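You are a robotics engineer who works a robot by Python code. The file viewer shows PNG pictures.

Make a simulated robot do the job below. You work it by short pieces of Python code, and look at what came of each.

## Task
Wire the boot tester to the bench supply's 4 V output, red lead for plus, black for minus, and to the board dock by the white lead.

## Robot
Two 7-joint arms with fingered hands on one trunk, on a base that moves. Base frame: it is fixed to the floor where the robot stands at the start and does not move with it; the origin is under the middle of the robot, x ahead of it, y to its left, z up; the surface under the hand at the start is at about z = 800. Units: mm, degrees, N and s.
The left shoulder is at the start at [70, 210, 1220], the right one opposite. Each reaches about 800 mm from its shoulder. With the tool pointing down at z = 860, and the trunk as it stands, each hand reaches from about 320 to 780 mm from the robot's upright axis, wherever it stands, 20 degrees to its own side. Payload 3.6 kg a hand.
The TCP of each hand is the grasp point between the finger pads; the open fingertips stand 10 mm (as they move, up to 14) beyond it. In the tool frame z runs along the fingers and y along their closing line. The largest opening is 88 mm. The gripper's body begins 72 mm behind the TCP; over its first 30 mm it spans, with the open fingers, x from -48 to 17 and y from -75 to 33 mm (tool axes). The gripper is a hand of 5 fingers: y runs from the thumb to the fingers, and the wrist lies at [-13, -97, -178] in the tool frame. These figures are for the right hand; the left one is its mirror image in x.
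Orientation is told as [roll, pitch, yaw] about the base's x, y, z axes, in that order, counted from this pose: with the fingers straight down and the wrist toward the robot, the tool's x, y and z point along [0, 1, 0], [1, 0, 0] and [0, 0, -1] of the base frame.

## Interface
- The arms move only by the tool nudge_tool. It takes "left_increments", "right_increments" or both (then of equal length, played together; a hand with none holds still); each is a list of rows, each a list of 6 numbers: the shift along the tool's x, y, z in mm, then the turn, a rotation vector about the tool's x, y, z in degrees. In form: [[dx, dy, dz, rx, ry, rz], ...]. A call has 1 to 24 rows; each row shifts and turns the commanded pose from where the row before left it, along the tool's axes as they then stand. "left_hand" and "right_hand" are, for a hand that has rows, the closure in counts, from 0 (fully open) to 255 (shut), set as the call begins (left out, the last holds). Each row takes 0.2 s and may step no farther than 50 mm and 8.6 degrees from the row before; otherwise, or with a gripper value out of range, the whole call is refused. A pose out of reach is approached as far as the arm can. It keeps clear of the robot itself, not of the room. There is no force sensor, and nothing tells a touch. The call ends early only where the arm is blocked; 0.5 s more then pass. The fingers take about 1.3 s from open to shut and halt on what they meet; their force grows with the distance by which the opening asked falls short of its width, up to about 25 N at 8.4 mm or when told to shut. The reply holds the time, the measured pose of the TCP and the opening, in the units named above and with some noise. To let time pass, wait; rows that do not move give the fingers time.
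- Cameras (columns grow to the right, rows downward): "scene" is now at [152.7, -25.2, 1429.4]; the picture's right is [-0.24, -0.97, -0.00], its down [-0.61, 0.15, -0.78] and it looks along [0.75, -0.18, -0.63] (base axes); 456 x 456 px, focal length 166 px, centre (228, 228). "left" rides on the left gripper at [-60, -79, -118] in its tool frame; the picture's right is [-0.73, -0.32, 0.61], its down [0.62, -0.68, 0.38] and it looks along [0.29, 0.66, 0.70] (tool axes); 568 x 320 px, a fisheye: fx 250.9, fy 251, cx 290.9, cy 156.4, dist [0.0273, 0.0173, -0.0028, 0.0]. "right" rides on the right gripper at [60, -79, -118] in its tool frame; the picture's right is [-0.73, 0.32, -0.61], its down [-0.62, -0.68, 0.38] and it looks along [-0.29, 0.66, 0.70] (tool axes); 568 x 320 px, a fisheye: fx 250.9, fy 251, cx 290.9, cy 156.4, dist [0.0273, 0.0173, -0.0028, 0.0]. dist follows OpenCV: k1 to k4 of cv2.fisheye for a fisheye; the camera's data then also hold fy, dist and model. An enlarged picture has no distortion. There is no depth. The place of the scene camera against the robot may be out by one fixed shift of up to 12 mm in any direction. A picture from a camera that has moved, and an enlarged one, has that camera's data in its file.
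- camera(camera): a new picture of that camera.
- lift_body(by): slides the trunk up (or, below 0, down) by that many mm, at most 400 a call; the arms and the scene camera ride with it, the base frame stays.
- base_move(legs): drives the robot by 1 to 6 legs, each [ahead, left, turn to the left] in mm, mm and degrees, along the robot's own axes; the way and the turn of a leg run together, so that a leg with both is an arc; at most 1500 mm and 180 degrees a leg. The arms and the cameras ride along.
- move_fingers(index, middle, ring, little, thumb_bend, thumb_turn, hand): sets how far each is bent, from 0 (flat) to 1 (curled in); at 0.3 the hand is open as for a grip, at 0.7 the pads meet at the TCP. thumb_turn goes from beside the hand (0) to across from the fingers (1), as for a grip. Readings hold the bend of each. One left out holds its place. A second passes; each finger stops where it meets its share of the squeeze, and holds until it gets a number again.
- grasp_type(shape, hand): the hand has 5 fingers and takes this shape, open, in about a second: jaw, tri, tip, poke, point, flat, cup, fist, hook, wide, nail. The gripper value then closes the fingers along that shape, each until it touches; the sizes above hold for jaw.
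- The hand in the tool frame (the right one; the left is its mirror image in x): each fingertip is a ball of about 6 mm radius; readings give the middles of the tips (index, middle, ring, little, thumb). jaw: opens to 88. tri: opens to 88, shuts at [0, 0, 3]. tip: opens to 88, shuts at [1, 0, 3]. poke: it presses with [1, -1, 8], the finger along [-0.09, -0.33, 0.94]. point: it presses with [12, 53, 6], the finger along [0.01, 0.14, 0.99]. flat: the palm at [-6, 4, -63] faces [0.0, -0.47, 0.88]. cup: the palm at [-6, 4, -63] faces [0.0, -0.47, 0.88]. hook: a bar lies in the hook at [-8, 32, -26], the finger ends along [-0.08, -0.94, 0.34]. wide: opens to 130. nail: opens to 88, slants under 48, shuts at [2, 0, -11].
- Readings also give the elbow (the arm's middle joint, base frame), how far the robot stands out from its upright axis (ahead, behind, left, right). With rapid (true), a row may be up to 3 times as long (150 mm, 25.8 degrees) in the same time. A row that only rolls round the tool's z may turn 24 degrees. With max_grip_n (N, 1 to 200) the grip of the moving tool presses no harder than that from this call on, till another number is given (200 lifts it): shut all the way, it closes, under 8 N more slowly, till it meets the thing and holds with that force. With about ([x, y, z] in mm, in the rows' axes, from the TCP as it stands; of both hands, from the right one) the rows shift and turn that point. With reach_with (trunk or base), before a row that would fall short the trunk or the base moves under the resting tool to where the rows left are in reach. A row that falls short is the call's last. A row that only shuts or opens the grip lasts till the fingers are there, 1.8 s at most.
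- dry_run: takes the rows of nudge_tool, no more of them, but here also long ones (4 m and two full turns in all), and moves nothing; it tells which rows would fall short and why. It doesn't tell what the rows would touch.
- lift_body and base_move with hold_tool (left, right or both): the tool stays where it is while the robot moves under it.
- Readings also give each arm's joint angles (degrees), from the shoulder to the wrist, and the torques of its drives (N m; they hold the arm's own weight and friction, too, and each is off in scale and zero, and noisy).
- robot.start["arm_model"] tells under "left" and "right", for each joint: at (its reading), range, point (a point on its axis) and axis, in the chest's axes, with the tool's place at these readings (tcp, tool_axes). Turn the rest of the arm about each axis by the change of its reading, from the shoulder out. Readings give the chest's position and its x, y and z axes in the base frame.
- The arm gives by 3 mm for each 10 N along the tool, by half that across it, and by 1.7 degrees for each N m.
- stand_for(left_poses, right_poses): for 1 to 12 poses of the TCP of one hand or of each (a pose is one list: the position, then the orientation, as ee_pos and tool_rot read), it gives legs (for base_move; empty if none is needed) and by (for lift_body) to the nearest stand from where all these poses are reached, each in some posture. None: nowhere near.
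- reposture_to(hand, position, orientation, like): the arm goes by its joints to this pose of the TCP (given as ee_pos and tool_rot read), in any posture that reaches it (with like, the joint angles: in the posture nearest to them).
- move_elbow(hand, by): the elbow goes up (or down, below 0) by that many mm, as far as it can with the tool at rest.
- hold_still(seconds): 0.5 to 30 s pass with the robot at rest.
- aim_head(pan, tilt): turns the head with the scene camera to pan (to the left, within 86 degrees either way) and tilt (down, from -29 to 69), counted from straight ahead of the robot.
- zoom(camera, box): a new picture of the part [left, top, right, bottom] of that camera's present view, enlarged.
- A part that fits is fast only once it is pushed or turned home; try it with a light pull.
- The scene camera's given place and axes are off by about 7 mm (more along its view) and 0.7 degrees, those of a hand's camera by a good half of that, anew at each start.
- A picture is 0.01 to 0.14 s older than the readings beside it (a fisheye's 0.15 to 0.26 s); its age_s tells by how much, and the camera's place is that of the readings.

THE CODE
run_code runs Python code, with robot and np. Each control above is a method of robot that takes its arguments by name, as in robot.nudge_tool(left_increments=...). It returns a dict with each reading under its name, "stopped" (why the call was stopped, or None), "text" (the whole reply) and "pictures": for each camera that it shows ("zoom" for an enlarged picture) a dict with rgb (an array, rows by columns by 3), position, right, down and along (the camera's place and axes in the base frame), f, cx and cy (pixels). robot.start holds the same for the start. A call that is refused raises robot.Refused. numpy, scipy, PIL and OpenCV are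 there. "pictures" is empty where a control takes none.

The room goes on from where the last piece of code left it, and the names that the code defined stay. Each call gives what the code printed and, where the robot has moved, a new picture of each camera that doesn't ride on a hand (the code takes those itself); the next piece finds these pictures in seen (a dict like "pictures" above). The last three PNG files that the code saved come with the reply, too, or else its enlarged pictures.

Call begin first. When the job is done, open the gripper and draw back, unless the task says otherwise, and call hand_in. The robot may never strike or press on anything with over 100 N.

Request:
begin()

```text
The code runs in /workdir/runs/start0.
time_s: 0.0
left_ee_pos: [590.0, 76.1, 1139.5]
left_tool_rot: [0.1, 0.1, 0.0]
left_finger_gap: 87.7
left_shape: jaw
left_bend: [0.3, 0.3, 0.3, 0.3, 0.3, 0.97]
left_fingertips: [[-5.5, 49.0, 2.2], [9.1, 49.8, 3.1], [23.0, 50.3, 0.4], [37.1, 47.7, -16.0], [-0.6, -50.5, 1.2]]
left_joint angles: [140.3, 12.1, -143.9, 94.8, -75.5, 39.2, -110.7]
left_joint torques: [13.02, -0.2, 1.96, -4.64, -0.21, -0.13, -0.18]
left_elbow: [282.1, 260.5, 1436.6]
right_ee_pos: [515.4, -240.3, 1067.0]
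right_tool_rot: [0.2, 0.1, 0.0]
right_finger_gap: 87.4
right_shape: jaw
right_bend: [0.3, 0.3, 0.3, 0.3, 0.3, 0.97]
right_fingertips: [[4.3, 48.4, 2.4], [-8.8, 49.6, 2.6], [-22.8, 49.6, -0.5], [-35.6, 47.7, -16.0], [0.4, -50.0, 1.4]]
right_joint angles: [72.7, 62.9, -64.3, 120.3, -121.9, 80.9, -125.5]
right_joint torques: [10.26, 1.89, 5.75, -0.2, -0.36, -0.43, -0.09]
right_elbow: [228.9, -470.0, 1182.2]
trunk travel left (down, up): [-756.0, 184.0]
robot x, y, heading: [-4.2, -0.4, -0.1]
stands out: [654.0, 267.0, 326.0, 545.0]
chest position: [3.0, -1.5, 1220.1]
chest axes: [[1.0, 0.0, -0.0029], [0.0, 1.0, 0.0009], [0.0029, -0.0009, 1.0]]
head pan, tilt: [-13.6, 39.0]
at 0 s; pictures: scene
```

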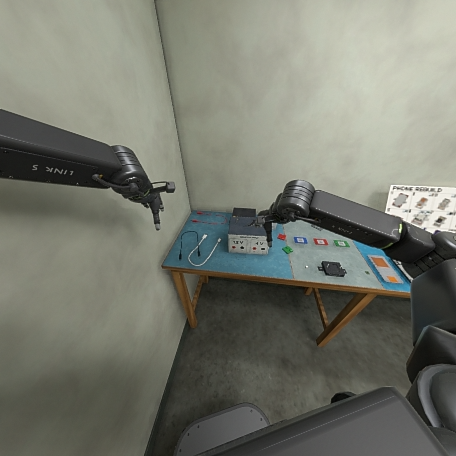

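```python
print(robot.start.keys())
r=robot.zoom(camera="scene", box=[160,180,300,320])
for k,v in r['pictures'].items(): print(k,{a:(b if a!='rgb' else b.shape) for a,b in v.items()})
r=robot.zoom(camera="scene", box=[270,180,410,320])
r=robot.zoom(camera="scene", box=[210,195,286,271])
print(robot.start['arm_model'])
```

```text
dict_keys(['stopped', 'text', 'time_s', 'left_ee_pos', 'left_tool_rot', 'left_finger_gap', 'left_shape', 'left_bend', 'left_fingertips', 'left_joint angles', 'left_joint torques', 'left_elbow', 'right_ee_pos', 'right_tool_rot', 'right_finger_gap', 'right_shape', 'right_bend', 'right_fingertips', 'right_joint angles', 'right_joint torques', 'right_elbow', 'trunk travel left (down, up)', 'robot x, y, heading', 'stands out', 'chest position', 'chest axes', 'head pan, tilt', 'pictures', 'arm_model'])
zoom {'position': array([ 152.7,  -25.2, 1429.4]), 'right': array([-2.354e-01, -9.719e-01, -2.000e-04]), 'down': array([-0.6133,  0.1487, -0.7757]), 'along': array([ 0.7539, -0.1825, -0.6311]), 'f': 540.3, 'cx': 221.5, 'cy': 156.3, 'age_s': 0.123, 'rgb': (456, 456, 3)}
{'left': {'at': [140.28, 12.09, -143.93, 94.79, -75.47, 39.2, -110.72], 'range': [[-66.0, 170.0], [-23.0, 147.0], [-147.0, 147.0], [2.0, 144.0], [-164.0, 164.0], [-81.0, 81.0], [-172.0, 172.0]], 'point': [[66.5, 143.5, 0.2], [66.5, 211.4, 0.1], [123.8, 230.8, 69.5], [278.0, 259.1, 219.1], [358.1, 208.7, 195.2], [486.2, 91.5, 100.0], [519.5, 91.5, 56.3]], 'axis': [[0.0, -1.0, 0.0009], [-0.771, 0.0006, 0.6369], [-0.6227, -0.2102, -0.7537], [0.3461, 0.7899, -0.5063], [-0.6473, 0.5916, 0.4806], [0.7442, 0.3544, 0.5661], [-0.6057, 0.0007, 0.7957]], 'slides': [False, False, False, False, False, False, False], 'tcp': [584.0, 78.8, -77.3], 'tool_axes': [[0.0, 1.0, -0.001], [1.0, 0.0, 0.0048], [0.0048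, -0.001, -1.0]]}, 'right': {'at': [72.69, 62.91, -64.3, 120.34, -121.9, 80.88, -125.5], 'range': [[-66.0, 170.0], [-23.0, 147.0], [-147.0, 147.0], [2.0, 144.0], [-164.0, 164.0], [-81.0, 81.0], [-172.0, 172.0]], 'point': [[66.5, -141.2, 0.5], [66.5, -209.2, 0.5], [106.5, -291.1, -11.7], [226.0, -470.4, -35.2], [301.6, -411.8, -15.4], [410.9, -252.6, 28.2], [444.2, -252.6, -15.5]], 'axis': [[0.0, -1.0, 0.0009], [-0.2949, -0.0009, -0.9555], [0.4351, -0.8904, -0.1334], [-0.1032, -0.1965, 0.9751], [0.5522, 0.804, 0.2205], [-0.6478, 0.5803, -0.4935], [0.6056, -0.0006, -0.7958]], 'slides': [False, False, False, False, False, False, False], 'tcp': [508.6, -240.1, -149.1], 'tool_axes': [[0.0, 1.0, -0.0008], [1.0, 0.0, 0.0047], [0.0047, -0.0008, -1.0]]}}
at 0 s; pictures: 002_zoom.png, 003_zoom.png, 004_zoom.png
```

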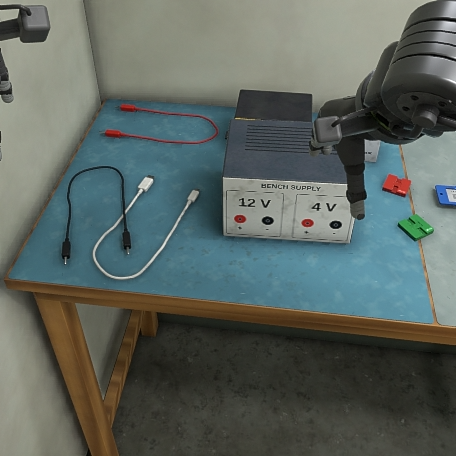

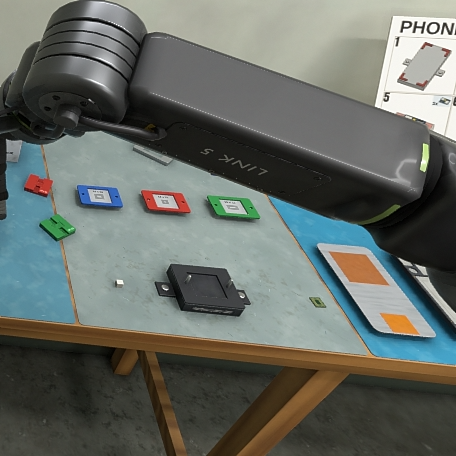

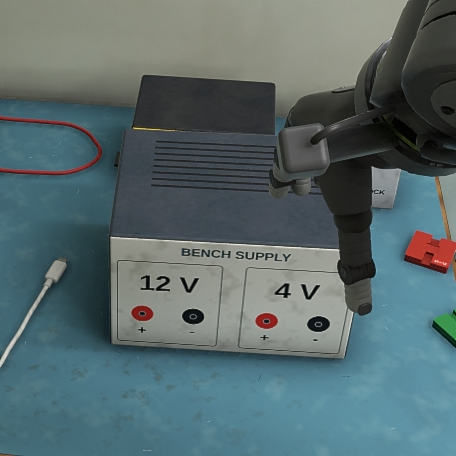

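```python
import cv2, json
from PIL import Image
from scipy.spatial.transform import Rotation as Rot
R0=np.array([[0,1,0],[1,0,0],[0,0,-1]],float).T
def rpy2R(rpy): return Rot.from_euler('xyz',rpy,degrees=True).as_matrix()@R0
def R2rpy(R): return Rot.from_matrix(R@R0.T).as_euler('xyz',degrees=True)
def ray(p,u,v):
    if 'dist' in p and p.get('dist') is not None:
        K=np.array([[p['f'],0,p['cx']],[0,p.get('fy',p['f']),p['cy']],[0,0,1.]])
        xy=cv2.fisheye.undistortPoints(np.array([[[u,v]]],float),K,np.array(p['dist'],float))[0,0]
    else:
        xy=[(u-p['cx'])/p['f'],(v-p['cy'])/p['f']]
    d=xy[0]*np.array(p['right'])+xy[1]*np.array(p['down'])+np.array(p['along'])
    return np.array(p['position'],float),d/np.linalg.norm(d)
def onz(p,u,v,z):
    o,d=ray(p,u,v); return o+d*(z-o[2])/d[2]
def proj(p,X):
    X=np.array(X,float)-p['position']; c=np.array([X@p['right'],X@p['down'],X@p['along']])
    if 'dist' in p and p.get('dist') is not None:
        r=np.hypot(c[0],c[1]); th=np.arctan2(r,c[2]); k=p['dist']
        td=th*(1+k[0]*th**2+k[1]*th**4+k[2]*th**6+k[3]*th**8)
        return np.array([p['cx']+p['f']*td*c[0]/r,p['cy']+p.get('fy',p['f'])*td*c[1]/r])
    return np.array([p['cx']+p['f']*c[0]/c[2],p['cy']+p['f']*c[1]/c[2]])
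def tri(*obs):
    A=np.zeros((3,3));b=np.zeros(3);rs=[]
    for p,u,v in obs:
        o,d=ray(p,u,v);M=np.eye(3)-np.outer(d,d);A+=M;b+=M@o;rs.append((o,M))
    X=np.linalg.solve(A,b)
    return X,[round(float(np.linalg.norm(M@(X-o))),1) for o,M in rs]
cnt=[0]
def save(img,name=None,scale=1):
    cnt[0]+=1
    im=Image.fromarray(np.asarray(img).astype(np.uint8))
    if scale!=1: im=im.resize((int(im.width*scale),int(im.height*scale)),Image.LANCZOS)
    fn=f"p{cnt[0]:03d}_{name or ''}.png"; im.save(fn); return fn
def cam(c,show=True,scale=1.6):
    r=robot.camera(camera=c); p=r['pictures'][c]
    if show: save(p['rgb'],c,scale)
    return p
def zoom(c,box,show=True,scale=1):
    r=robot.zoom(camera=c,box=[int(b) for b in box]); p=r['pictures']['zoom']
    if show: save(p['rgb'],'z'+c,scale)
    return p
np.set_printoptions(precision=1,suppress=True)
pl=cam('left');pr=cam('right')
print({a:(b if a!='rgb' else b.shape) for a,b in pl.items()})
s=robot.start['pictures']['scene']
for n,uv in dict(fl=(161,266),bl=(191,211),sup_l=(229,252),sup_r=(268,254),red=(195,221),red2=(199,213),blk=(180,257),blk2=(199,254),w1=(205,236),w2=(219,240)).items():
    print(n,onz(s,*uv,800))
```

```text
{'position': array([ 510.3,   16.1, 1258.2]), 'right': array([-0.3, -0.7, -0.6]), 'down': array([-0.7,  0.6, -0.4]), 'along': array([ 0.7,  0.3, -0.7]), 'f': 250.9, 'cx': 290.9, 'cy': 156.4, 'fy': 251.0, 'dist': array([ 0.,  0., -0.,  0.]), 'model': 'fisheye', 'age_s': 0.233, 'rgb': (320, 568, 3)}
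fl [704.1 164.8 800. ]
bl [1144.6   -3.5  800. ]
sup_l [ 714.7 -166.5  800. ]
sup_r [ 655.3 -354.3  800. ]
red [1022.2  -20.4  800. ]
red2 [1107.   -54.4  800. ]
blk [739.5  77.2 800. ]
blk2 [737.2 -16.3 800. ]
w1 [865.4 -63.4 800. ]
w2 [ 814.3 -134.2  800. ]
at 0 s; pictures: p001_left.png, p002_right.png
```

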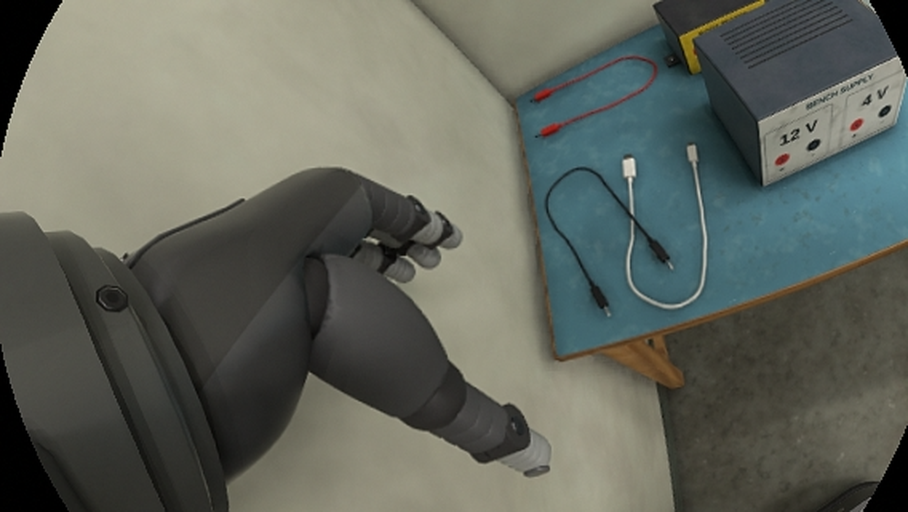

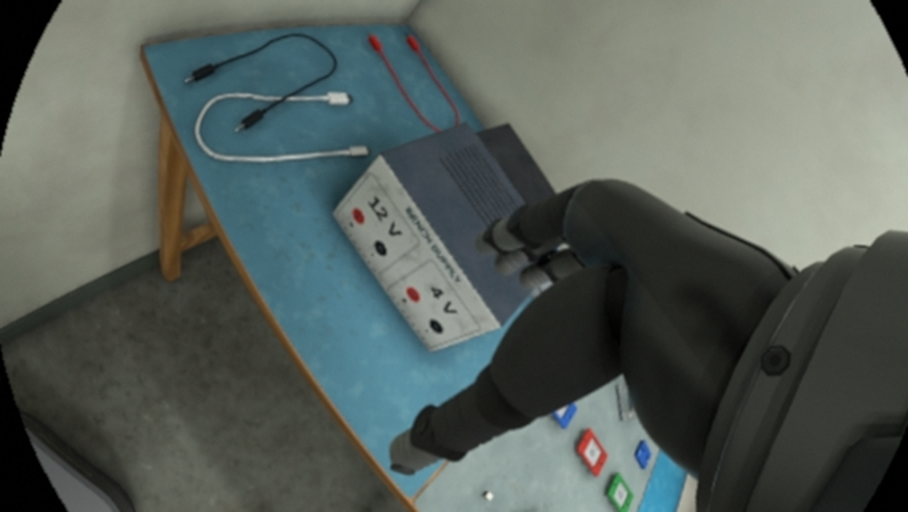

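```python
k=1.6
print(tri((pl,557/k,358/k),(pr,143/k,47/k),(s,161,266)))
print(tri((pl,782/k,161/k),(pr,358/k,216/k)))
print(tri((pl,885/k,111/k),(pr,436/k,327/k)))
print(tri((pl,856/k,125/k),(pr,412/k,294/k)))
print(tri((pl,598/k,297/k),(pr,203/k,72/k)))
print(tri((pl,629/k,167/k),(pr,338/k,99/k)))
print(tri((pl,549/k,131/k),(pr,375/k,43/k)))
for uv in [(161,266),(290,281),(400,296)]: print(onz(s,*uv,800))
z1=zoom('left',[380,0,500,100],scale=1.5)
z2=zoom('left',[320,20,480,200],scale=1.5)
```

```text
(array([709.1, 162.3, 790.4]), [5.4, 4.1, 5.3])
(array([ 695.3, -196.6,  840.5]), [0.2, 0.2])
(array([ 646.4, -332.4,  843.4]), [1.8, 1.8])
(array([ 660.4, -291.2,  843.9]), [1.6, 1.6])
(array([735.6,  70.7, 800.8]), [1.8, 1.8])
(array([861.5, -71. , 797.4]), [0.3, 0.3])
(array([1037.7,  -25.5,  791.4]), [1.3, 1.3])
[704.1 164.8 800. ]
[ 489.2 -381.9  800. ]
[ 324.1 -773.9  800. ]
at 0 s; pictures: p003_zleft.png, p004_zleft.png
```

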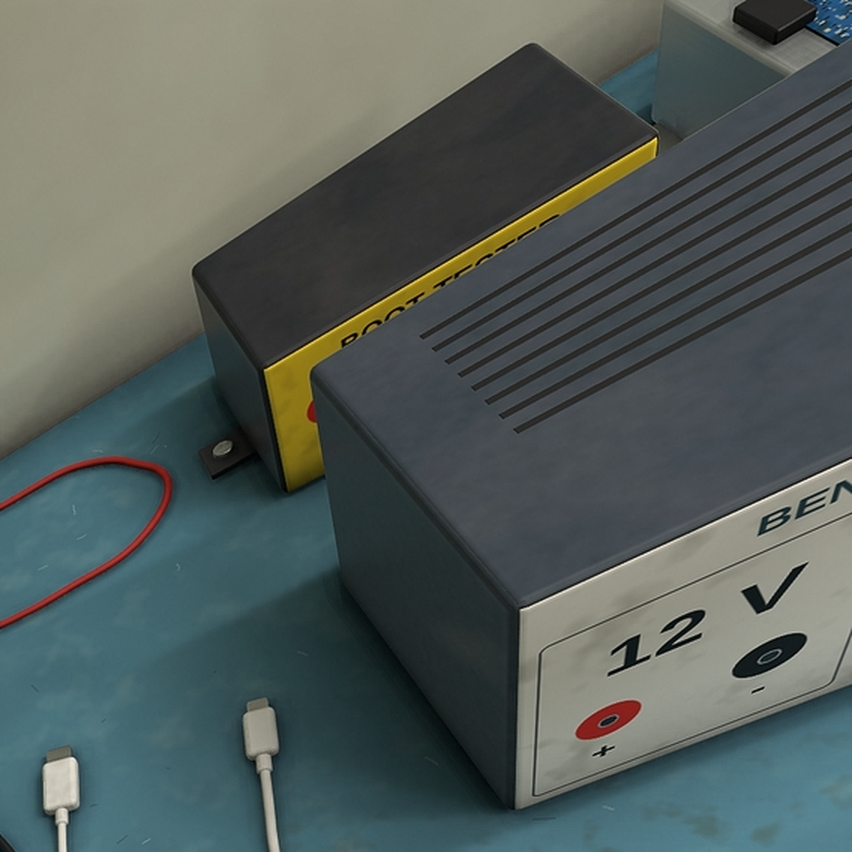

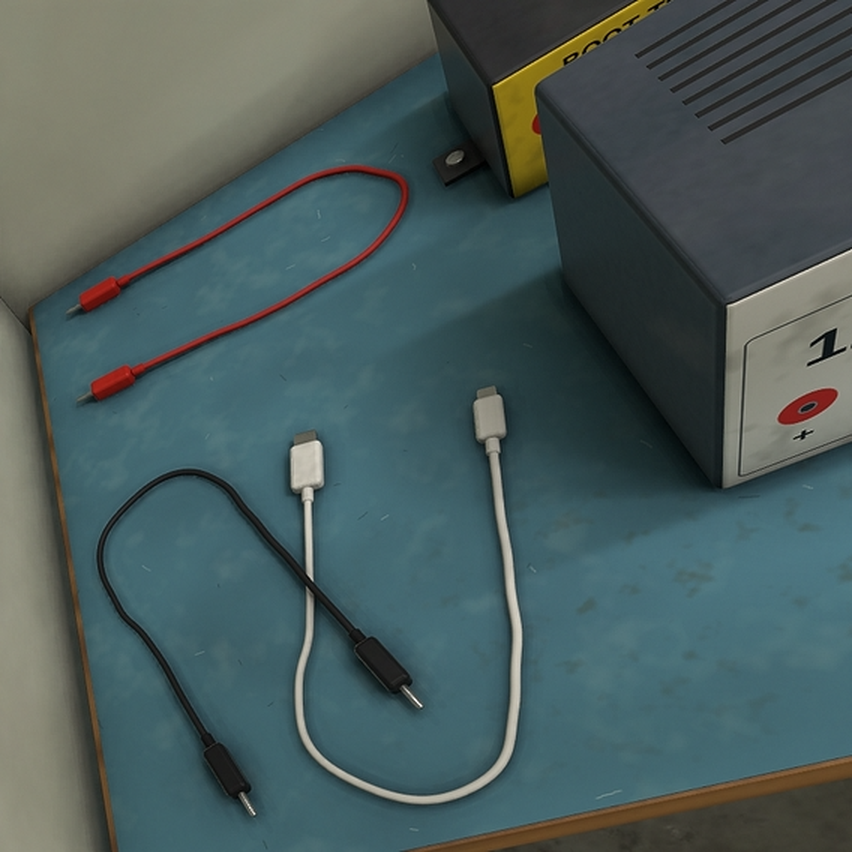

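```python
np.set_printoptions(precision=2,suppress=True)
last={}
def upd(r):
    global last
    last=r
    if r.get('stopped'): print('STOPPED:',r['stopped'])
    return r
def show(r=None,keys=('ee_pos','tool_rot','finger_gap','joint angles','elbow')):
    r=r or last
    for h in ('left','right'):
        print(h,{k:r[h+'_'+k] for k in keys})
    print('base',r['robot x, y, heading'],'chest',r['chest position'],'out',r['stands out'],'t',r['time_s'])
r=upd(robot.base_move(legs=[[0,0,-20.5],[180,0,0]]))
print(r['text'])
r=upd(robot.aim_head(pan=0,tilt=45))
s=r['pictures']['scene'] if 'scene' in r['pictures'] else cam('scene',False)
pl=cam('left');pr=cam('right')
```

```text
time_s: 3.5
left_ee_pos: [746.3, -194.9, 1140.1]
left_tool_rot: [0.1, 0.1, -20.4]
left_finger_gap: 87.7
left_shape: jaw
left_bend: [0.3, 0.3, 0.3, 0.3, 0.3, 0.97]
left_fingertips: [[-5.5, 49.0, 2.2], [9.1, 49.8, 3.1], [23.0, 50.3, 0.4], [37.1, 47.7, -16.0], [-0.6, -50.5, 1.2]]
left_joint angles: [140.2, 12.1, -143.9, 94.8, -75.4, 39.3, -110.8]
left_joint torques: [11.93, -0.24, 2.64, -4.75, -0.22, -0.03, -0.22]
left_elbow: [521.0, 81.9, 1434.0]
right_ee_pos: [563.5, -468.1, 1066.8]
right_tool_rot: [0.1, 0.1, -20.4]
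right_finger_gap: 87.4
right_shape: jaw
right_bend: [0.3, 0.3, 0.3, 0.3, 0.3, 0.97]
right_fingertips: [[4.3, 48.4, 2.4], [-8.8, 49.6, 2.6], [-22.8, 49.6, -0.5], [-35.6, 47.7, -16.0], [0.4, -50.0, 1.4]]
right_joint angles: [72.7, 62.9, -64.3, 120.3, -121.8, 80.9, -125.5]
right_joint torques: [10.25, 1.16, 5.86, -0.35, -0.39, -0.46, -0.1]
right_elbow: [219.8, -583.6, 1185.1]
trunk travel left (down, up): [-756.0, 184.0]
robot x, y, heading: [162.8, -63.8, -20.0]
stands out: [654.0, 267.0, 326.0, 545.0]
chest position: [168.6, -63.7, 1219.2]
chest axes: [[0.9376, -0.3477, -0.0021], [0.3477, 0.9376, 0.0009], [0.0017, -0.0016, 1.0]]
head pan, tilt: [-13.6, 39.0]
at 5 s; pictures: scene, p005_left.png, p006_right.png
```

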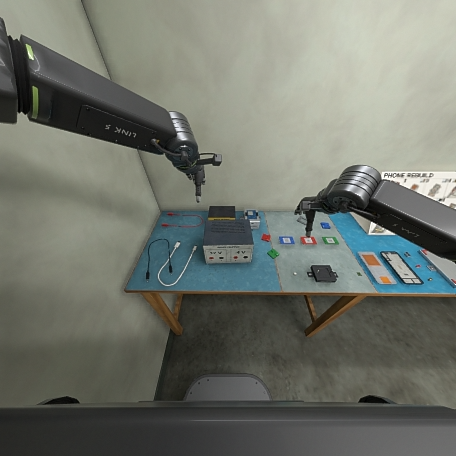

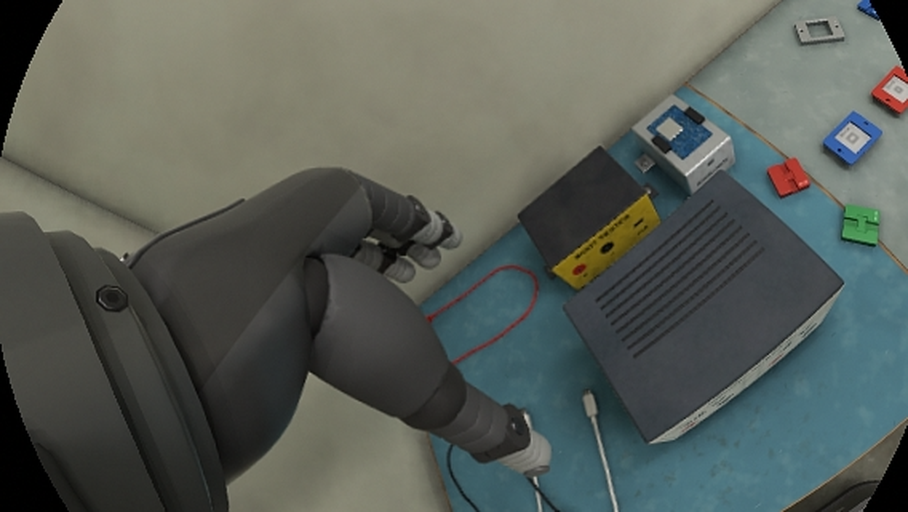

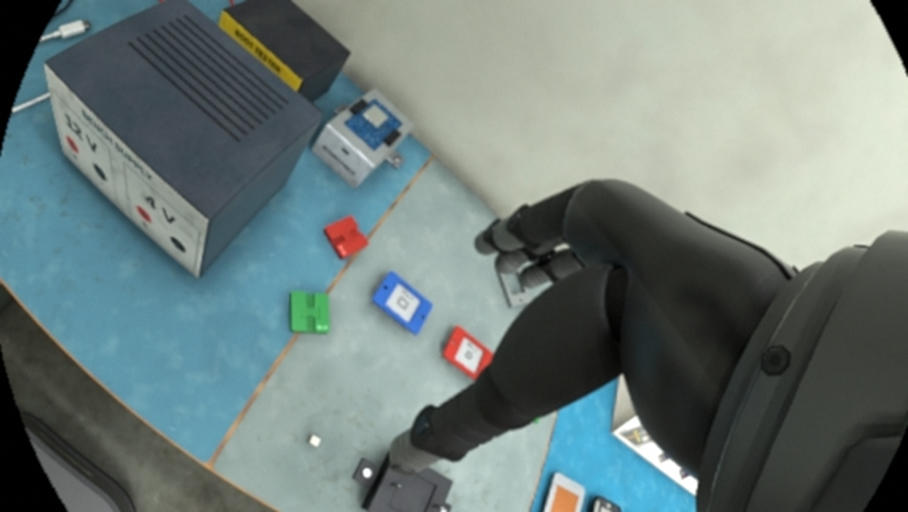

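```python
zl1=zoom('left',[315,50,475,210],scale=1)
print(zl1['rgb'].shape)
zr1=zoom('right',[120,0,280,160],scale=1)
zs1=zoom('scene',[140,190,280,300],scale=1.5)
print(zs1['rgb'].shape)
```

```text
(568, 568, 3)
(456, 456, 3)
at 5 s; pictures: p007_zleft.png, p008_zright.png, p009_zscene.png
```

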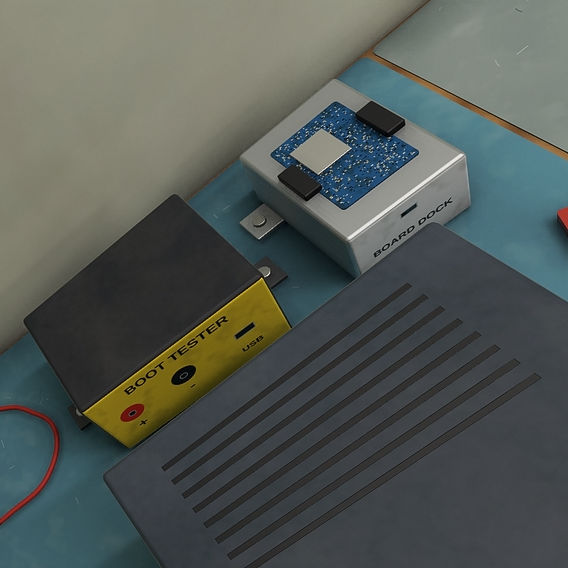

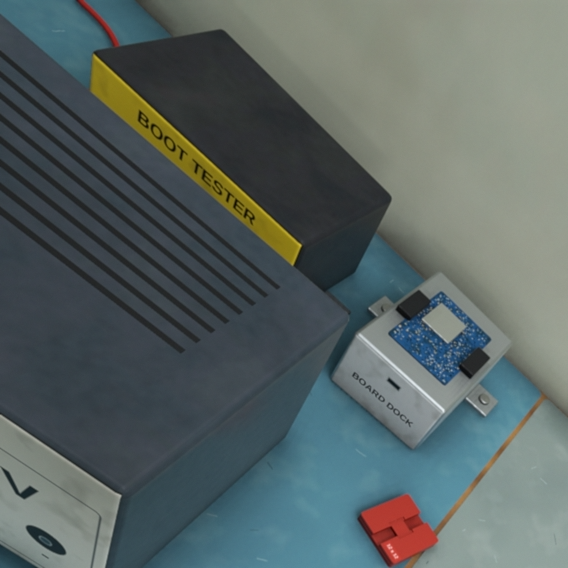

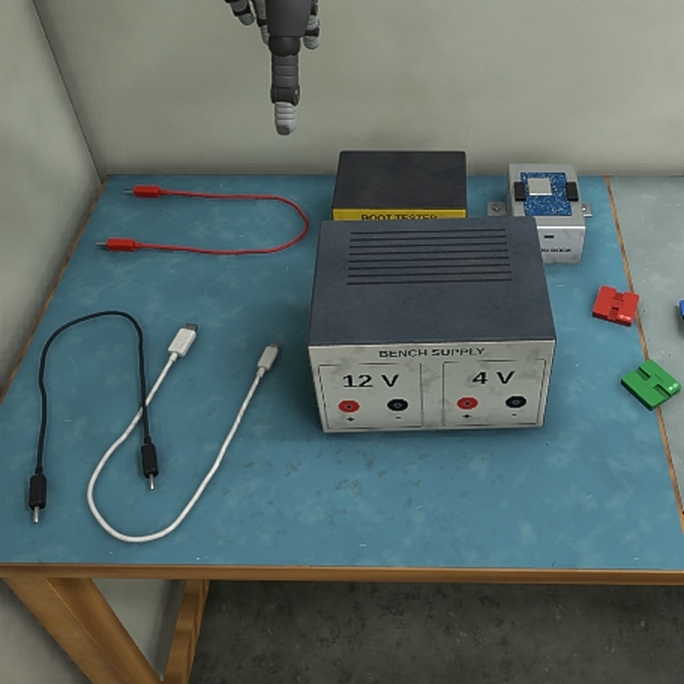

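```python
HB=-20.5
RB=Rot.from_euler('z',HB,degrees=True).as_matrix()
def toB(X): return RB.T@np.array(X,float)
def frB(X): return RB@np.array(X,float)
def T(*o):
    X,e=tri(*o); return toB(X),e
q=1.5
print('tester TFL',T((zl1,82,412),(zr1,93,54),(zs1,333/q,209/q)))
print('tester TFR',T((zl1,262,277),(zr1,301,245),(zs1,466/q,210/q)))
print('tester TBR',T((zl1,176,194),(zr1,391,196),(zs1,465/q,152/q)))
print('tester TBL',T((zl1,24,319),(zr1,222,29),(zs1,341/q,151/q)))
print('supply TBR',T((zl1,436,222),(zr1,350,313),(zs1,536/q,217/q)))
print('supply TBL',T((zl1,103,476),(zs1,321/q,221/q)))
print('supply TFR',T((pl,843/k,284/k),(zr1,121,495),(zs1,556/q,341/q)))
print('supply TFL',T((pl,650/k,443/k),(pr,45/k,63/k),(zs1,308/q,346/q)))
print('dock port',T((zl1,408,210),(zr1,393,384),(zs1,549/q,237/q)))
print('dock TFR',T((zl1,465,154),(zr1,444,412),(zs1,585/q,225/q)))
print('dock TFL',T((zl1,348,241),(zr1,356,334)))
print('4V-',T((zr1,46,541),(zs1,516/q,402/q)))
print('4V+',T((pr,144/k,215/k),(zs1,467/q,403/q)))
for n,uv in dict(r1=(146,191),r2=(121,245),b1=(38,490),b2=(150,459),wA=(182,342),wC=(268,358),BL=(107,176),back=(600,176),F1=(10,564),F2=(670,567)).items(): print(n,toB(onz(zs1,uv[0]/q,uv[1]/q,802)))
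```

```text
tester TFL (array([947.25,  96.45, 865.29]), [4.5, 2.8, 4.7])
tester TFR (array([941.43, -42.44, 869.09]), [5.0, 3.3, 7.6])
tester TBR (array([1041.89,  -44.6 ,  867.01]), [5.3, 3.5, 7.7])
tester TBL (array([1050.21,   96.23,  862.31]), [4.7, 3.4, 4.9])
supply TBR (array([ 872.83, -103.11,  921.89]), [4.4, 4.5, 8.1])
supply TBL (array([862.64,  94.91, 927.49]), [4.0, 4.0])
supply TFR (array([ 725.64, -104.85,  923.73]), [3.4, 5.2, 7.9])
supply TFL (array([722.04,  89.81, 920.33]), [5.9, 4.5, 7.2])
dock port (array([ 935.22, -130.81,  836.96]), [4.4, 4.8, 9.0])
dock TFR (array([ 932.77, -166.41,  853.72]), [3.8, 6.7, 10.3])
dock TFL (array([936.3 , -98.76, 846.62]), [0.7, 0.7])
4V- (array([731.58, -77.05, 830.53]), [5.4, 5.4])
4V+ (array([731.28, -34.12, 829.27]), [5.2, 5.2])
r1 [1052.54  334.68  802.  ]
r2 [961.69 339.34 802.  ]
b1 [667.43 328.92 802.  ]
b2 [697.   242.38 802.  ]
wA [826.16 242.99 802.  ]
wC [806.71 156.32 802.  ]
BL [1080.06  388.26  802.  ]
back [1080.99 -201.33  802.  ]
F1 [603.87 328.97 802.  ]
F2 [ 602.64 -186.3   802.  ]
at 5 s; pictures: none, as the robot has not moved
```

```python
Z=[0,0,0,0,0,0]
r=upd(robot.aim_head(pan=-25,tilt=40))
for sh in ['tri','tip','nail']:
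    r=upd(robot.grasp_type(shape=sh,hand='right'))
    print(sh,'open',r['right_fingertips'],r['right_bend'],r['right_finger_gap'])
    r=upd(robot.nudge_tool(right_increments=[Z],right_hand=215))
    print(sh,'215',r['right_fingertips'],r['right_bend'],r['right_finger_gap'])
    sc=cam('scene',False); c=proj(sc,np.array(r['right_ee_pos'])+[0,0,70])
    zoom('scene',[c[0]-45,c[1]-45,c[0]+45,c[1]+45])
print(r['text'])
```

```text
tri open [[7.7, 49.1, 2.0], [-6.8, 49.8, 3.0], [-21.3, -5.5, -43.2], [-31.6, -8.6, -46.0], [0.4, -50.0, 1.4]] [0.31, 0.3, 0.92, 0.92, 0.3, 0.97] 86.1
tri 215 [[7.3, 13.0, 2.9], [-7.4, 13.0, 2.5], [-21.0, -5.8, -45.8], [-31.4, -6.9, -52.7], [0.1, -14.2, 2.8]] [0.64, 0.64, 0.95, 0.96, 0.64, 1.0] 13.3
tip open [[1.1, 48.8, 2.2], [-7.2, -4.2, -34.9], [-21.0, -5.8, -45.8], [-31.4, -6.9, -52.7], [0.2, -49.9, 2.2]] [0.32, 0.91, 0.95, 0.96, 0.33, 0.97] 82.0
tip 215 [[0.3, 9.5, 2.7], [-6.2, -2.9, -40.5], [-21.0, -5.8, -45.8], [-30.6, -6.7, -52.1], [0.3, -12.2, 1.6]] [0.66, 0.93, 0.95, 0.96, 0.63, 1.0] 14.5
nail open [[1.2, 48.3, 1.9], [-6.5, -3.3, -39.0], [-21.0, -5.8, -45.8], [-30.6, -6.7, -52.1], [-0.2, -49.2, 1.3]] [0.31, 0.93, 0.95, 0.96, 0.33, 1.0] 82.8
nail 215 [[2.1, 11.7, -10.9], [-6.8, -2.8, -40.8], [-21.0, -5.8, -45.8], [-30.8, -7.2, -51.9], [1.5, -13.4, -11.3]] [0.73, 0.93, 0.95, 0.96, 0.5, 1.0] 12.0
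time_s: 15.3
left_ee_pos: [746.9, -194.8, 1139.5]
left_tool_rot: [0.1, 0.1, -20.3]
left_finger_gap: 87.7
left_shape: jaw
left_bend: [0.3, 0.3, 0.3, 0.3, 0.3, 0.97]
left_fingertips: [[-5.5, 49.0, 2.2], [9.1, 49.8, 3.1], [23.0, 50.3, 0.4], [37.1, 47.7, -16.0], [-0.6, -50.5, 1.2]]
left_joint angles: [140.2, 12.1, -143.9, 94.7, -75.4, 39.3, -110.8]
left_joint torques: [12.42, -0.36, 2.46, -4.86, -0.24, -0.11, -0.1]
left_elbow: [521.0, 81.9, 1434.0]
right_ee_pos: [564.2, -465.4, 1068.8]
right_tool_rot: [0.1, 0.1, -20.3]
right_finger_gap: 12.0
right_shape: nail
right_bend: [0.73, 0.93, 0.95, 0.96, 0.5, 1.0]
right_fingertips: [[2.1, 11.7, -10.9], [-6.8, -2.8, -40.8], [-21.0, -5.8, -45.8], [-30.8, -7.2, -51.9], [1.5, -13.4, -11.3]]
right_joint angles: [72.8, 62.9, -64.2, 120.6, -121.7, 81.2, -125.3]
right_joint torques: [10.02, 1.8, 6.05, -0.24, -0.34, -0.42, -0.08]
right_elbow: [214.7, -585.3, 1184.6]
right joints allow a turn about the tool's z of: [80.0, -30.0]
trunk travel left (down, up): [-756.0, 184.0]
robot x, y, heading: [162.7, -63.8, -20.0]
stands out: [655.0, 267.0, 326.0, 545.0]
chest position: [168.1, -63.4, 1220.1]
chest axes: [[0.9376, -0.3477, -0.0029], [0.3477, 0.9376, 0.0009], [0.0024, -0.0019, 1.0]]
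head pan, tilt: [-25.1, 40.1]
at 15 s; pictures: scene, p010_zscene.png, p011_zscene.png, p012_zscene.png
```

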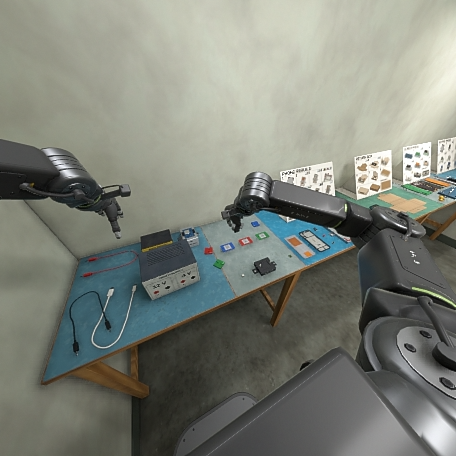

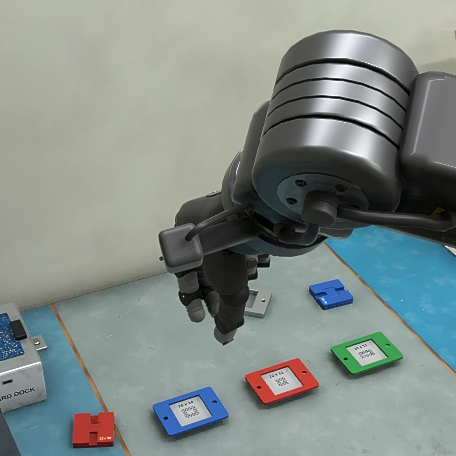

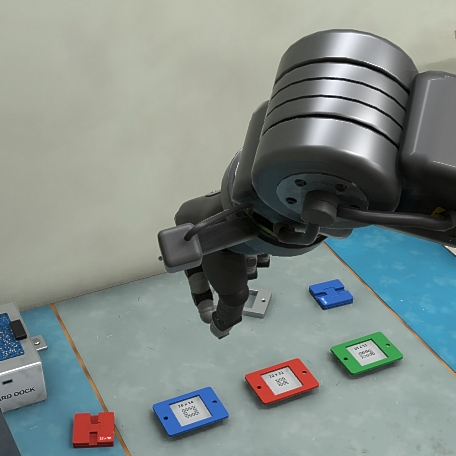

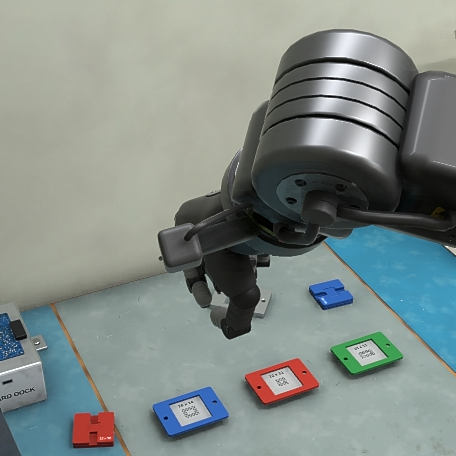

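```python
from scipy.optimize import least_squares
AM=robot.start['arm_model']
def fk(hand,qd):
    m=AM[hand]; Rm=np.eye(3); t=np.zeros(3); pts=[]
    for i in range(7):
        p=np.array(m['point'][i]); a=np.array(m['axis'][i]); a=a/np.linalg.norm(a)
        pts.append(Rm@p+t)
        Ri=Rot.from_rotvec(a*np.radians(qd[i]-m['at'][i])).as_matrix()
        t=t+Rm@(p-Ri@p); Rm=Rm@Ri
    return Rm@np.array(m['tcp'])+t, Rm@np.array(m['tool_axes']).T, np.array(pts)
def Rz(a): return Rot.from_euler('z',a,degrees=True).as_matrix()
def Ry(a): return Rot.from_euler('y',a,degrees=True).as_matrix()
def Rx(a): return Rot.from_euler('x',a,degrees=True).as_matrix()
def ori(yaw,ty=0,tx=0): return Rz(yaw)@R0@Ry(ty)@Rx(tx)   # bench frame
def pose(h,r=None):
    r=r or last
    return toB(r[h+'_ee_pos']), RB.T@rpy2R(r[h+'_tool_rot'])
def chestB(r=None):
    r=r or last
    return toB(r['chest position']), RB.T@np.array(r['chest axes']).T
def ik_all(hand,P,R,ch,n=12,seed=0,q0=None):
    cp,cR=ch; Pc=cR.T@(np.array(P)-cp); Rc=cR.T@R
    rg=np.array(AM[hand]['range']); rng=np.random.default_rng(seed); out=[]
    mid=rg.mean(1); half=(rg[:,1]-rg[:,0])/2
    def f(q):
        p,Rr,_=fk(hand,q)
        return np.r_[(p-Pc),np.degrees(Rot.from_matrix(Rr@Rc.T).as_rotvec())*3,1.0*((q-mid)/half)**4]
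    for i in range(n):
        qs=rng.uniform(rg[:,0],rg[:,1]) if (q0 is None or i>0) else np.clip(q0,rg[:,0]+.1,rg[:,1]-.1)
        s_=least_squares(f,qs,bounds=(rg[:,0],rg[:,1]),max_nfev=60)
        if np.linalg.norm(s_.fun[:6])<2:
            if not any(np.abs(s_.x-o[0]).max()<15 for o in out):
                pts=fk(hand,s_.x)[2]; out.append((s_.x,float(np.min(half-np.abs(s_.x-mid))),cp+cR@pts[3]))
    return sorted(out,key=lambda o:-o[1])
def mkchest(u,v,hd,z=1220): return np.array([u,v,z],float),Rz(hd)
for h in ('left','right'):
    cp,cR=chestB(); p,Rr,pts=fk(h,last[h+'_joint angles']); print(h,cp+cR@p,pose(h)[0])
print(chestB())
import time
t0=time.time()
for st in [(380,-300,0,1220),(380,-300,0,1350),(380,-450,0,1220),(400,-150,0,1300),(400,-150,-20,1300)]:
    ch=mkchest(*st); print('stand',st)
    for nm,P,R in [('T+',(916,75,838),ori(90,10)),('S-',(695,-77,838),ori(90,-15)),('wA',(826,243,806),ori(65))]:
        o=ik_all('left',P,R,ch,n=5)
        print('  ',nm,[(np.round(a),round(b),np.round(c)) for a,b,c in o[:2]])
print(time.time()-t0)
print(ori(90,10))
```

```text
left [ 763.36   80.1  1140.9 ] [ 767.82   79.11 1139.5 ]
right [ 687.05 -238.22 1070.38] [ 691.46 -238.34 1068.8 ]
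(array([ 179.66,   -0.52, 1220.1 ]), array([[ 1., -0.,  0.],
       [ 0.,  1., -0.],
       [-0.,  0.,  1.]]))
stand (380, -300, 0, 1220)
   T+ [(array([  54.,  -22.,   66.,   66.,   87.,   70., -123.]), 1, array([ 693., -181., 1060.])), (array([  78.,  -23.,  111.,   66., -134.,  -49.,   68.]), 0, array([ 731., -183., 1150.]))]
   S- []
   wA [(array([ 51.,  74., -86.,  87.,  36., -58., 106.]), 23, array([ 536.,  198., 1150.])), (array([ 34.,  73., -64.,  87.,  33., -61., 101.]), 20, array([ 523.,  196., 1130.]))]
stand (380, -300, 0, 1350)
   T+ [(array([ 58.,  -6., 104.,  26.,  44.,  57., -90.]), 17, array([ 706.,  -92., 1184.])), (array([  54.,   -6.,   86.,   26., -118.,  -60.,   87.]), 17, array([ 699.,  -93., 1173.]))]
   S- [(array([-24., -14.,  -4., 107., 126.,  73., -77.]), 8, array([ 351., -166., 1068.])), (array([-24., -14.,  -5., 107., -54., -73., 104.]), 8, array([ 351., -164., 1067.]))]
   wA [(array([ 36.,  55., -80.,  58.,  28., -44., 109.]), 37, array([ 569.,  146., 1192.])), (array([ 38.,  -1.,  84.,  58., -43., -31.,   2.]), 22, array([ 640.,  -66., 1111.]))]
stand (380, -450, 0, 1220)
   T+ [(array([  73.,    0.,  105.,   47.,   52.,   50., -122.]), 23, array([ 738., -209., 1126.])), (array([  67.,   -1.,   90.,   47., -111.,  -56.,   54.]), 22, array([ 730., -212., 1102.]))]
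   S- [(array([ -15.,  -17.,   25.,  133.,  146.,   80., -119.]), 1, array([ 396., -319.,  927.]))]
   wA [(array([ 52.,  69., -86.,  49.,  58., -36.,  73.]), 45, array([ 557.,   37., 1136.])), (array([ 59.,  21.,  99.,  49., -55., -38., -18.]), 43, array([ 682., -102., 1076.]))]
stand (400, -150, 0, 1300)
   T+ []
   S- [(array([  82.,  -15., -147.,  104.,   78.,  -78., -137.]), 0, array([ 753.,  -33., 1235.]))]
   wA [(array([  53.,   58., -102.,   94.,   26.,  -71.,  132.]), 10, array([ 613.,  305., 1181.])), (array([  -2.,    8.,    9.,   94.,  157.,   73., -120.]), 7, array([485., 111., 997.]))]
stand (400, -150, -20, 1300)
   T+ [(array([  81.,   42., -136.,   81.,   81.,  -75.,  154.]), 6, array([ 822.,  122., 1244.])), (array([ 81., -18., 135.,  81.,  29.,  35., -89.]), 5, array([ 783., -144., 1234.]))]
   S- []
   wA [(array([ -6.,  77., -49., 103.,  20., -68., 140.]), 13, array([ 644.,  299., 1207.])), (array([ 60., -10., 125., 103., -17., -33., -49.]), 13, array([ 765.,  -92., 1132.]))]
11.717427015304565
[[-0.98  0.   -0.17]
 [ 0.    1.    0.  ]
 [ 0.17  0.   -0.98]]
at 15 s; pictures: none, as the robot has not moved
```

```python
from scipy.spatial.transform import Slerp
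def mkrows(P0,Ra,P1,Rb,mm=30,deg=6,n=None):
    P0=np.array(P0,float);P1=np.array(P1,float)
    rv=Rot.from_matrix(Ra.T@Rb).as_rotvec(); ang=np.degrees(np.linalg.norm(rv))
    n=n or max(1,int(np.ceil(max(np.linalg.norm(P1-P0)/mm,ang/deg))))
    rows=[];Rc=Ra.copy()
    for i in range(n):
        rows.append([float(x) for x in np.r_[Rc.T@(P1-P0)/n,np.degrees(rv)/n]])
        Rc=Rc@Rot.from_rotvec(rv/n).as_matrix()
    return rows
def play(h,rows,**kw):
    for i in range(0,len(rows),24):
        r=upd(robot.nudge_tool(**{h+'_increments':rows[i:i+24]},**kw))
        if r.get('stopped'): break
    return r
def goto(h,P=None,R=None,mm=30,deg=6,quiet=False,**kw):
    P0,Ra=pose(h); P=P0 if P is None else np.array(P,float); R=Ra if R is None else R
    r=play(h,mkrows(P0,Ra,P,R,mm,deg),**kw)
    P1,R1=pose(h); ea=np.degrees(np.linalg.norm(Rot.from_matrix(R1.T@R).as_rotvec()))
    if not quiet or np.linalg.norm(P1-P)>3 or ea>2: print(h,'at',P1,'err',P1-P,'ang',round(ea,2),'q',r[h+'_joint angles'],'elb',toB(r[h+'_elbow']).round(),'gap',r[h+'_finger_gap'])
    return r
def dry(h,P,R,mm=30,deg=6):
    P0,Ra=pose(h); rows=mkrows(P0,Ra,P,R,mm,deg)
    if len(rows)>24: rows=mkrows(P0,Ra,P,R,n=24)
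    r=robot.dry_run(**{h+'_increments':rows}); return r['text']
def zoomat(c,XB,half=50,show=True,scale=1,p=None):
    p=p or cam(c,False); uv=proj(p,frB(XB)); H,W=p['rgb'].shape[:2]
    u=np.clip(uv[0],half,W-half); v=np.clip(uv[1],half,H-half)
    z=zoom(c,[round(u-half),round(v-half),round(u+half),round(v+half)],show,scale); z['cam']=c
    return z
print(dry('left',(780,0,1080),ori(0,0,-20)))
print(dry('left',(780,0,1080),ori(0,0,20)))
print(ori(0,0,20))
```

```text
every row is in reach
left fingertips at the last pose, as now bent (base frame): [[771.0, -293.0, 1095.0], [777.0, -281.0, 1095.0], [781.0, -267.0, 1097.0], [779.0, -252.0, 1112.0], [686.0, -256.0, 1062.0]]
every row is in reach
left fingertips at the last pose, as now bent (base frame): [[770.0, -293.0, 1062.0], [776.0, -280.0, 1060.0], [782.0, -267.0, 1063.0], [789.0, -256.0, 1079.0], [685.0, -256.0, 1096.0]]
[[ 0.    0.94 -0.34]
 [ 1.    0.    0.  ]
 [ 0.   -0.34 -0.94]]
at 15 s; pictures: scene
```

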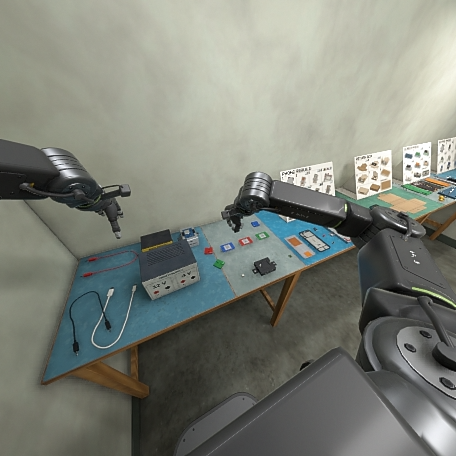

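```python
def baseB():
    x,y,h=last['robot x, y, heading']; return toB([x,y,0])[:2],h-HB
def base_to(u,v,hd,**kw):
    b,h=baseB(); d=Rz(-h)@np.array([u-b[0],v-b[1],0])
    legs=[]
    if np.hypot(d[0],d[1])>3: legs.append([float(d[0]),float(d[1]),0])
    if abs(hd-h)>0.7: legs.append([0,0,float(hd-h)])
    if legs: upd(robot.base_move(legs=legs,**kw))
    print('base',baseB(),'L',pose('left')[0],'R',pose('right')[0])
upd(robot.grasp_type(shape='tri',hand='right')); upd(robot.grasp_type(shape='tri',hand='left'))
upd(robot.aim_head(pan=10,tilt=45))
base_to(240,-150,0)
CAL=[]
def calshot(h,targets,half=60):
    upd(robot.hold_still(seconds=0.5))
    p=cam(h,False); H,W=p['rgb'].shape[:2]
    rs=[robot.camera(camera=h) for i in range(1)]
    for X in targets:
        uv=proj(p,frB(X))
        if not(10<uv[0]<W-10 and 10<uv[1]<H-10): print('out',X,uv); continue
        z=zoomat(h,X,half,False,p=p); z['pose']=pose(h); z['tgt']=X; CAL.append(z)
    return p
goto('left',(780,60,1080),ori(0,0,10))
p=calshot('left',[(960,-30,850),(730,0,880)]); save(p['rgb'],'l',1.6)
goto('right',(760,-250,1060),ori(0,0,10))
p=calshot('right',[(960,-30,850),(730,0,880)]); save(p['rgb'],'r',1.6)
```

```text
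base (array([ 242.85, -141.83]), 0.3000000000000007) L [ 831.54  -62.76 1139.1 ] R [ 758.14 -381.56 1069.2 ]
left at [ 782.07   59.56 1081.6 ] err [ 2.07 -0.44  1.6 ] ang 0.14 q [126.1, 45.7, -127.4, 106.8, -92.9, 58.3, -120.6] elb [ 509.  269. 1343.] gap 86.3
right at [ 760.83 -248.27 1058.4 ] err [ 0.83  1.73 -1.6 ] ang 0.47 q [101.5, 39.6, -97.8, 110.4, -108.2, 78.0, -105.9] elb [ 567. -527. 1266.] gap 88.0
at 26 s; pictures: scene, p013_l.png, p014_r.png
```

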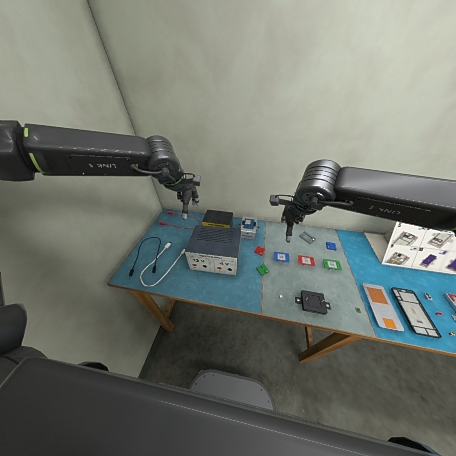

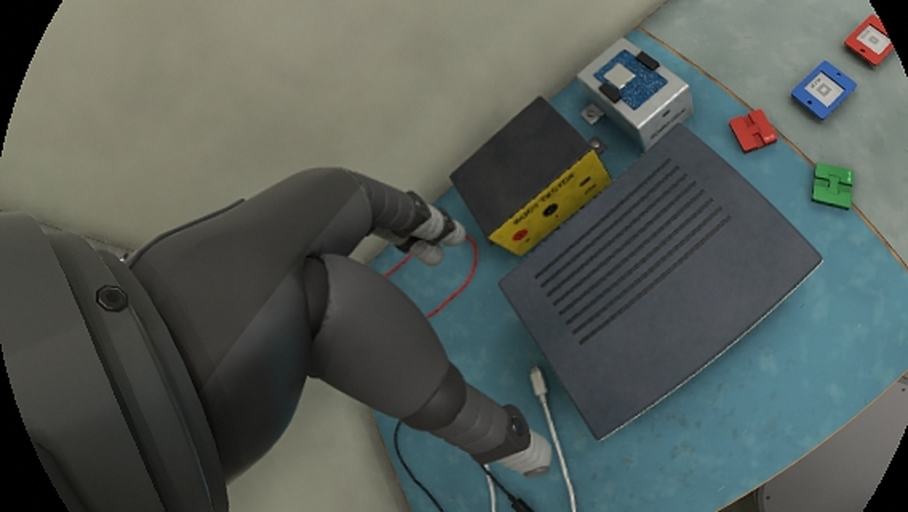

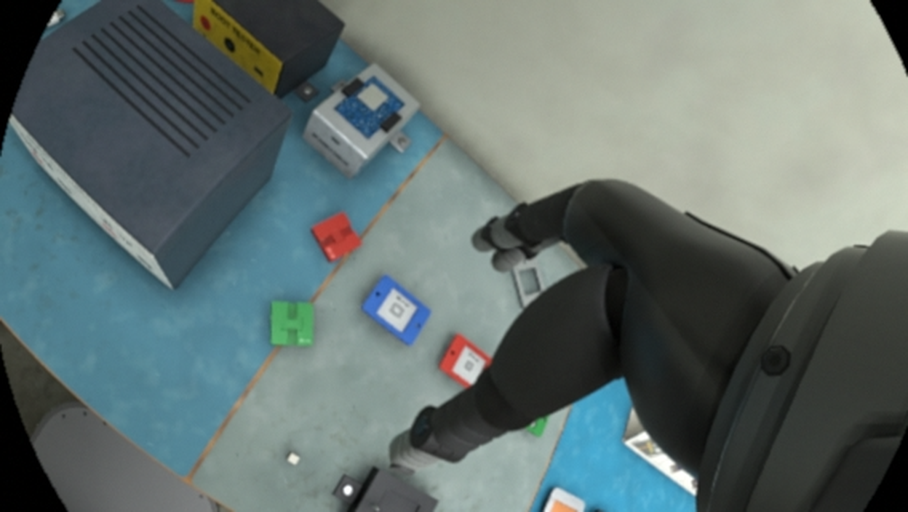

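```python
TG=[(960,-30,850),(730,0,880)]
goto('right',(700,-420,1080),ori(0,0,0))
for P,R in [((800,20,1040),ori(25,0,15)),((820,-20,1030),ori(45,10,20)),((800,-40,1060),ori(30,-25,10)),((720,-40,1040),ori(10,-20,-15)),((640,0,1000),ori(0,0,-20)),((620,0,960),ori(0,20,-10)),((760,0,1050),ori(0,25,10))]:
    t=dry('left',P,R).split('\n')[0]
    if 'every row' not in t: print(P,t); continue
    goto('left',P,R)
    p=calshot('left',TG)
    if toB(last['left_elbow'])[1]>310: print('elbow near wall'); break
print(len(CAL))
def sheet(ps,n=4,sz=380):
    ims=[cv2.resize(p['rgb'],(sz,sz),interpolation=cv2.INTER_AREA) for p in ps]
    while len(ims)%n: ims.append(np.zeros_like(ims[0]))
    return np.vstack([np.hstack(ims[i:i+n]) for i in range(0,len(ims),n)])
save(sheet(CAL,5,280),'sheet')
```

```text
right at [ 699.89 -422.23 1080.8 ] err [-0.11 -2.23  0.8 ] ang 0.41 q [119.4, 78.0, -112.8, 131.2, -112.0, 69.1, -122.1] elb [ 400. -648. 1252.] gap 88.0
left at [ 798.14   20.3  1039.8 ] err [-1.86  0.3  -0.2 ] ang 0.4 q [116.8, 33.5, -124.0, 97.3, -92.8, 67.4, -92.9] elb [ 557.  215. 1326.] gap 86.3
left at [ 822.05  -20.83 1030.2 ] err [ 2.05 -0.83  0.2 ] ang 0.31 q [114.0, 13.5, -129.9, 72.8, -72.7, 77.9, -87.8] elb [ 595.  120. 1326.] gap 86.3
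left at [ 799.96  -39.98 1060.8 ] err [-0.04  0.02  0.8 ] ang 0.15 q [119.0, 38.1, -124.4, 110.9, -110.5, 51.2, -62.0] elb [ 545.  237. 1329.] gap 86.3
left at [ 720.2   -39.37 1038.4 ] err [ 0.2   0.63 -1.6 ] ang 0.27 q [116.4, 41.4, -129.4, 137.8, -152.0, 70.1, -43.6] elb [ 541.  252. 1310.] gap 86.3
(640, 0, 1000) left hand would fall short: row 2, 3, 4 (row 2: joint 4 at its end (1 is at the shoulder); short by 8.0 mm and 2.0 degrees; the last pose is in reach with the trunk moved by 100.0 mm; with reach_with the robot looks for a place from which the rows are in reach)
(620, 0, 960) left hand would fall short: row 6 (row 6: joint 4, 6 at its end (1 is at the shoulder); short by 11.0 mm and 3.0 degrees; the last pose is in reach with the trunk moved by 100.0 mm; with reach_with the robot looks for a place from which the rows are in reach)
left at [ 758.22   -1.14 1050.  ] err [-1.78 -1.14  0.  ] ang 0.59 q [125.7, 18.9, -132.5, 106.7, -97.5, 72.0, -104.0] elb [ 565.  153. 1378.] gap 86.3
14
at 39 s; pictures: scene, p015_sheet.png
```

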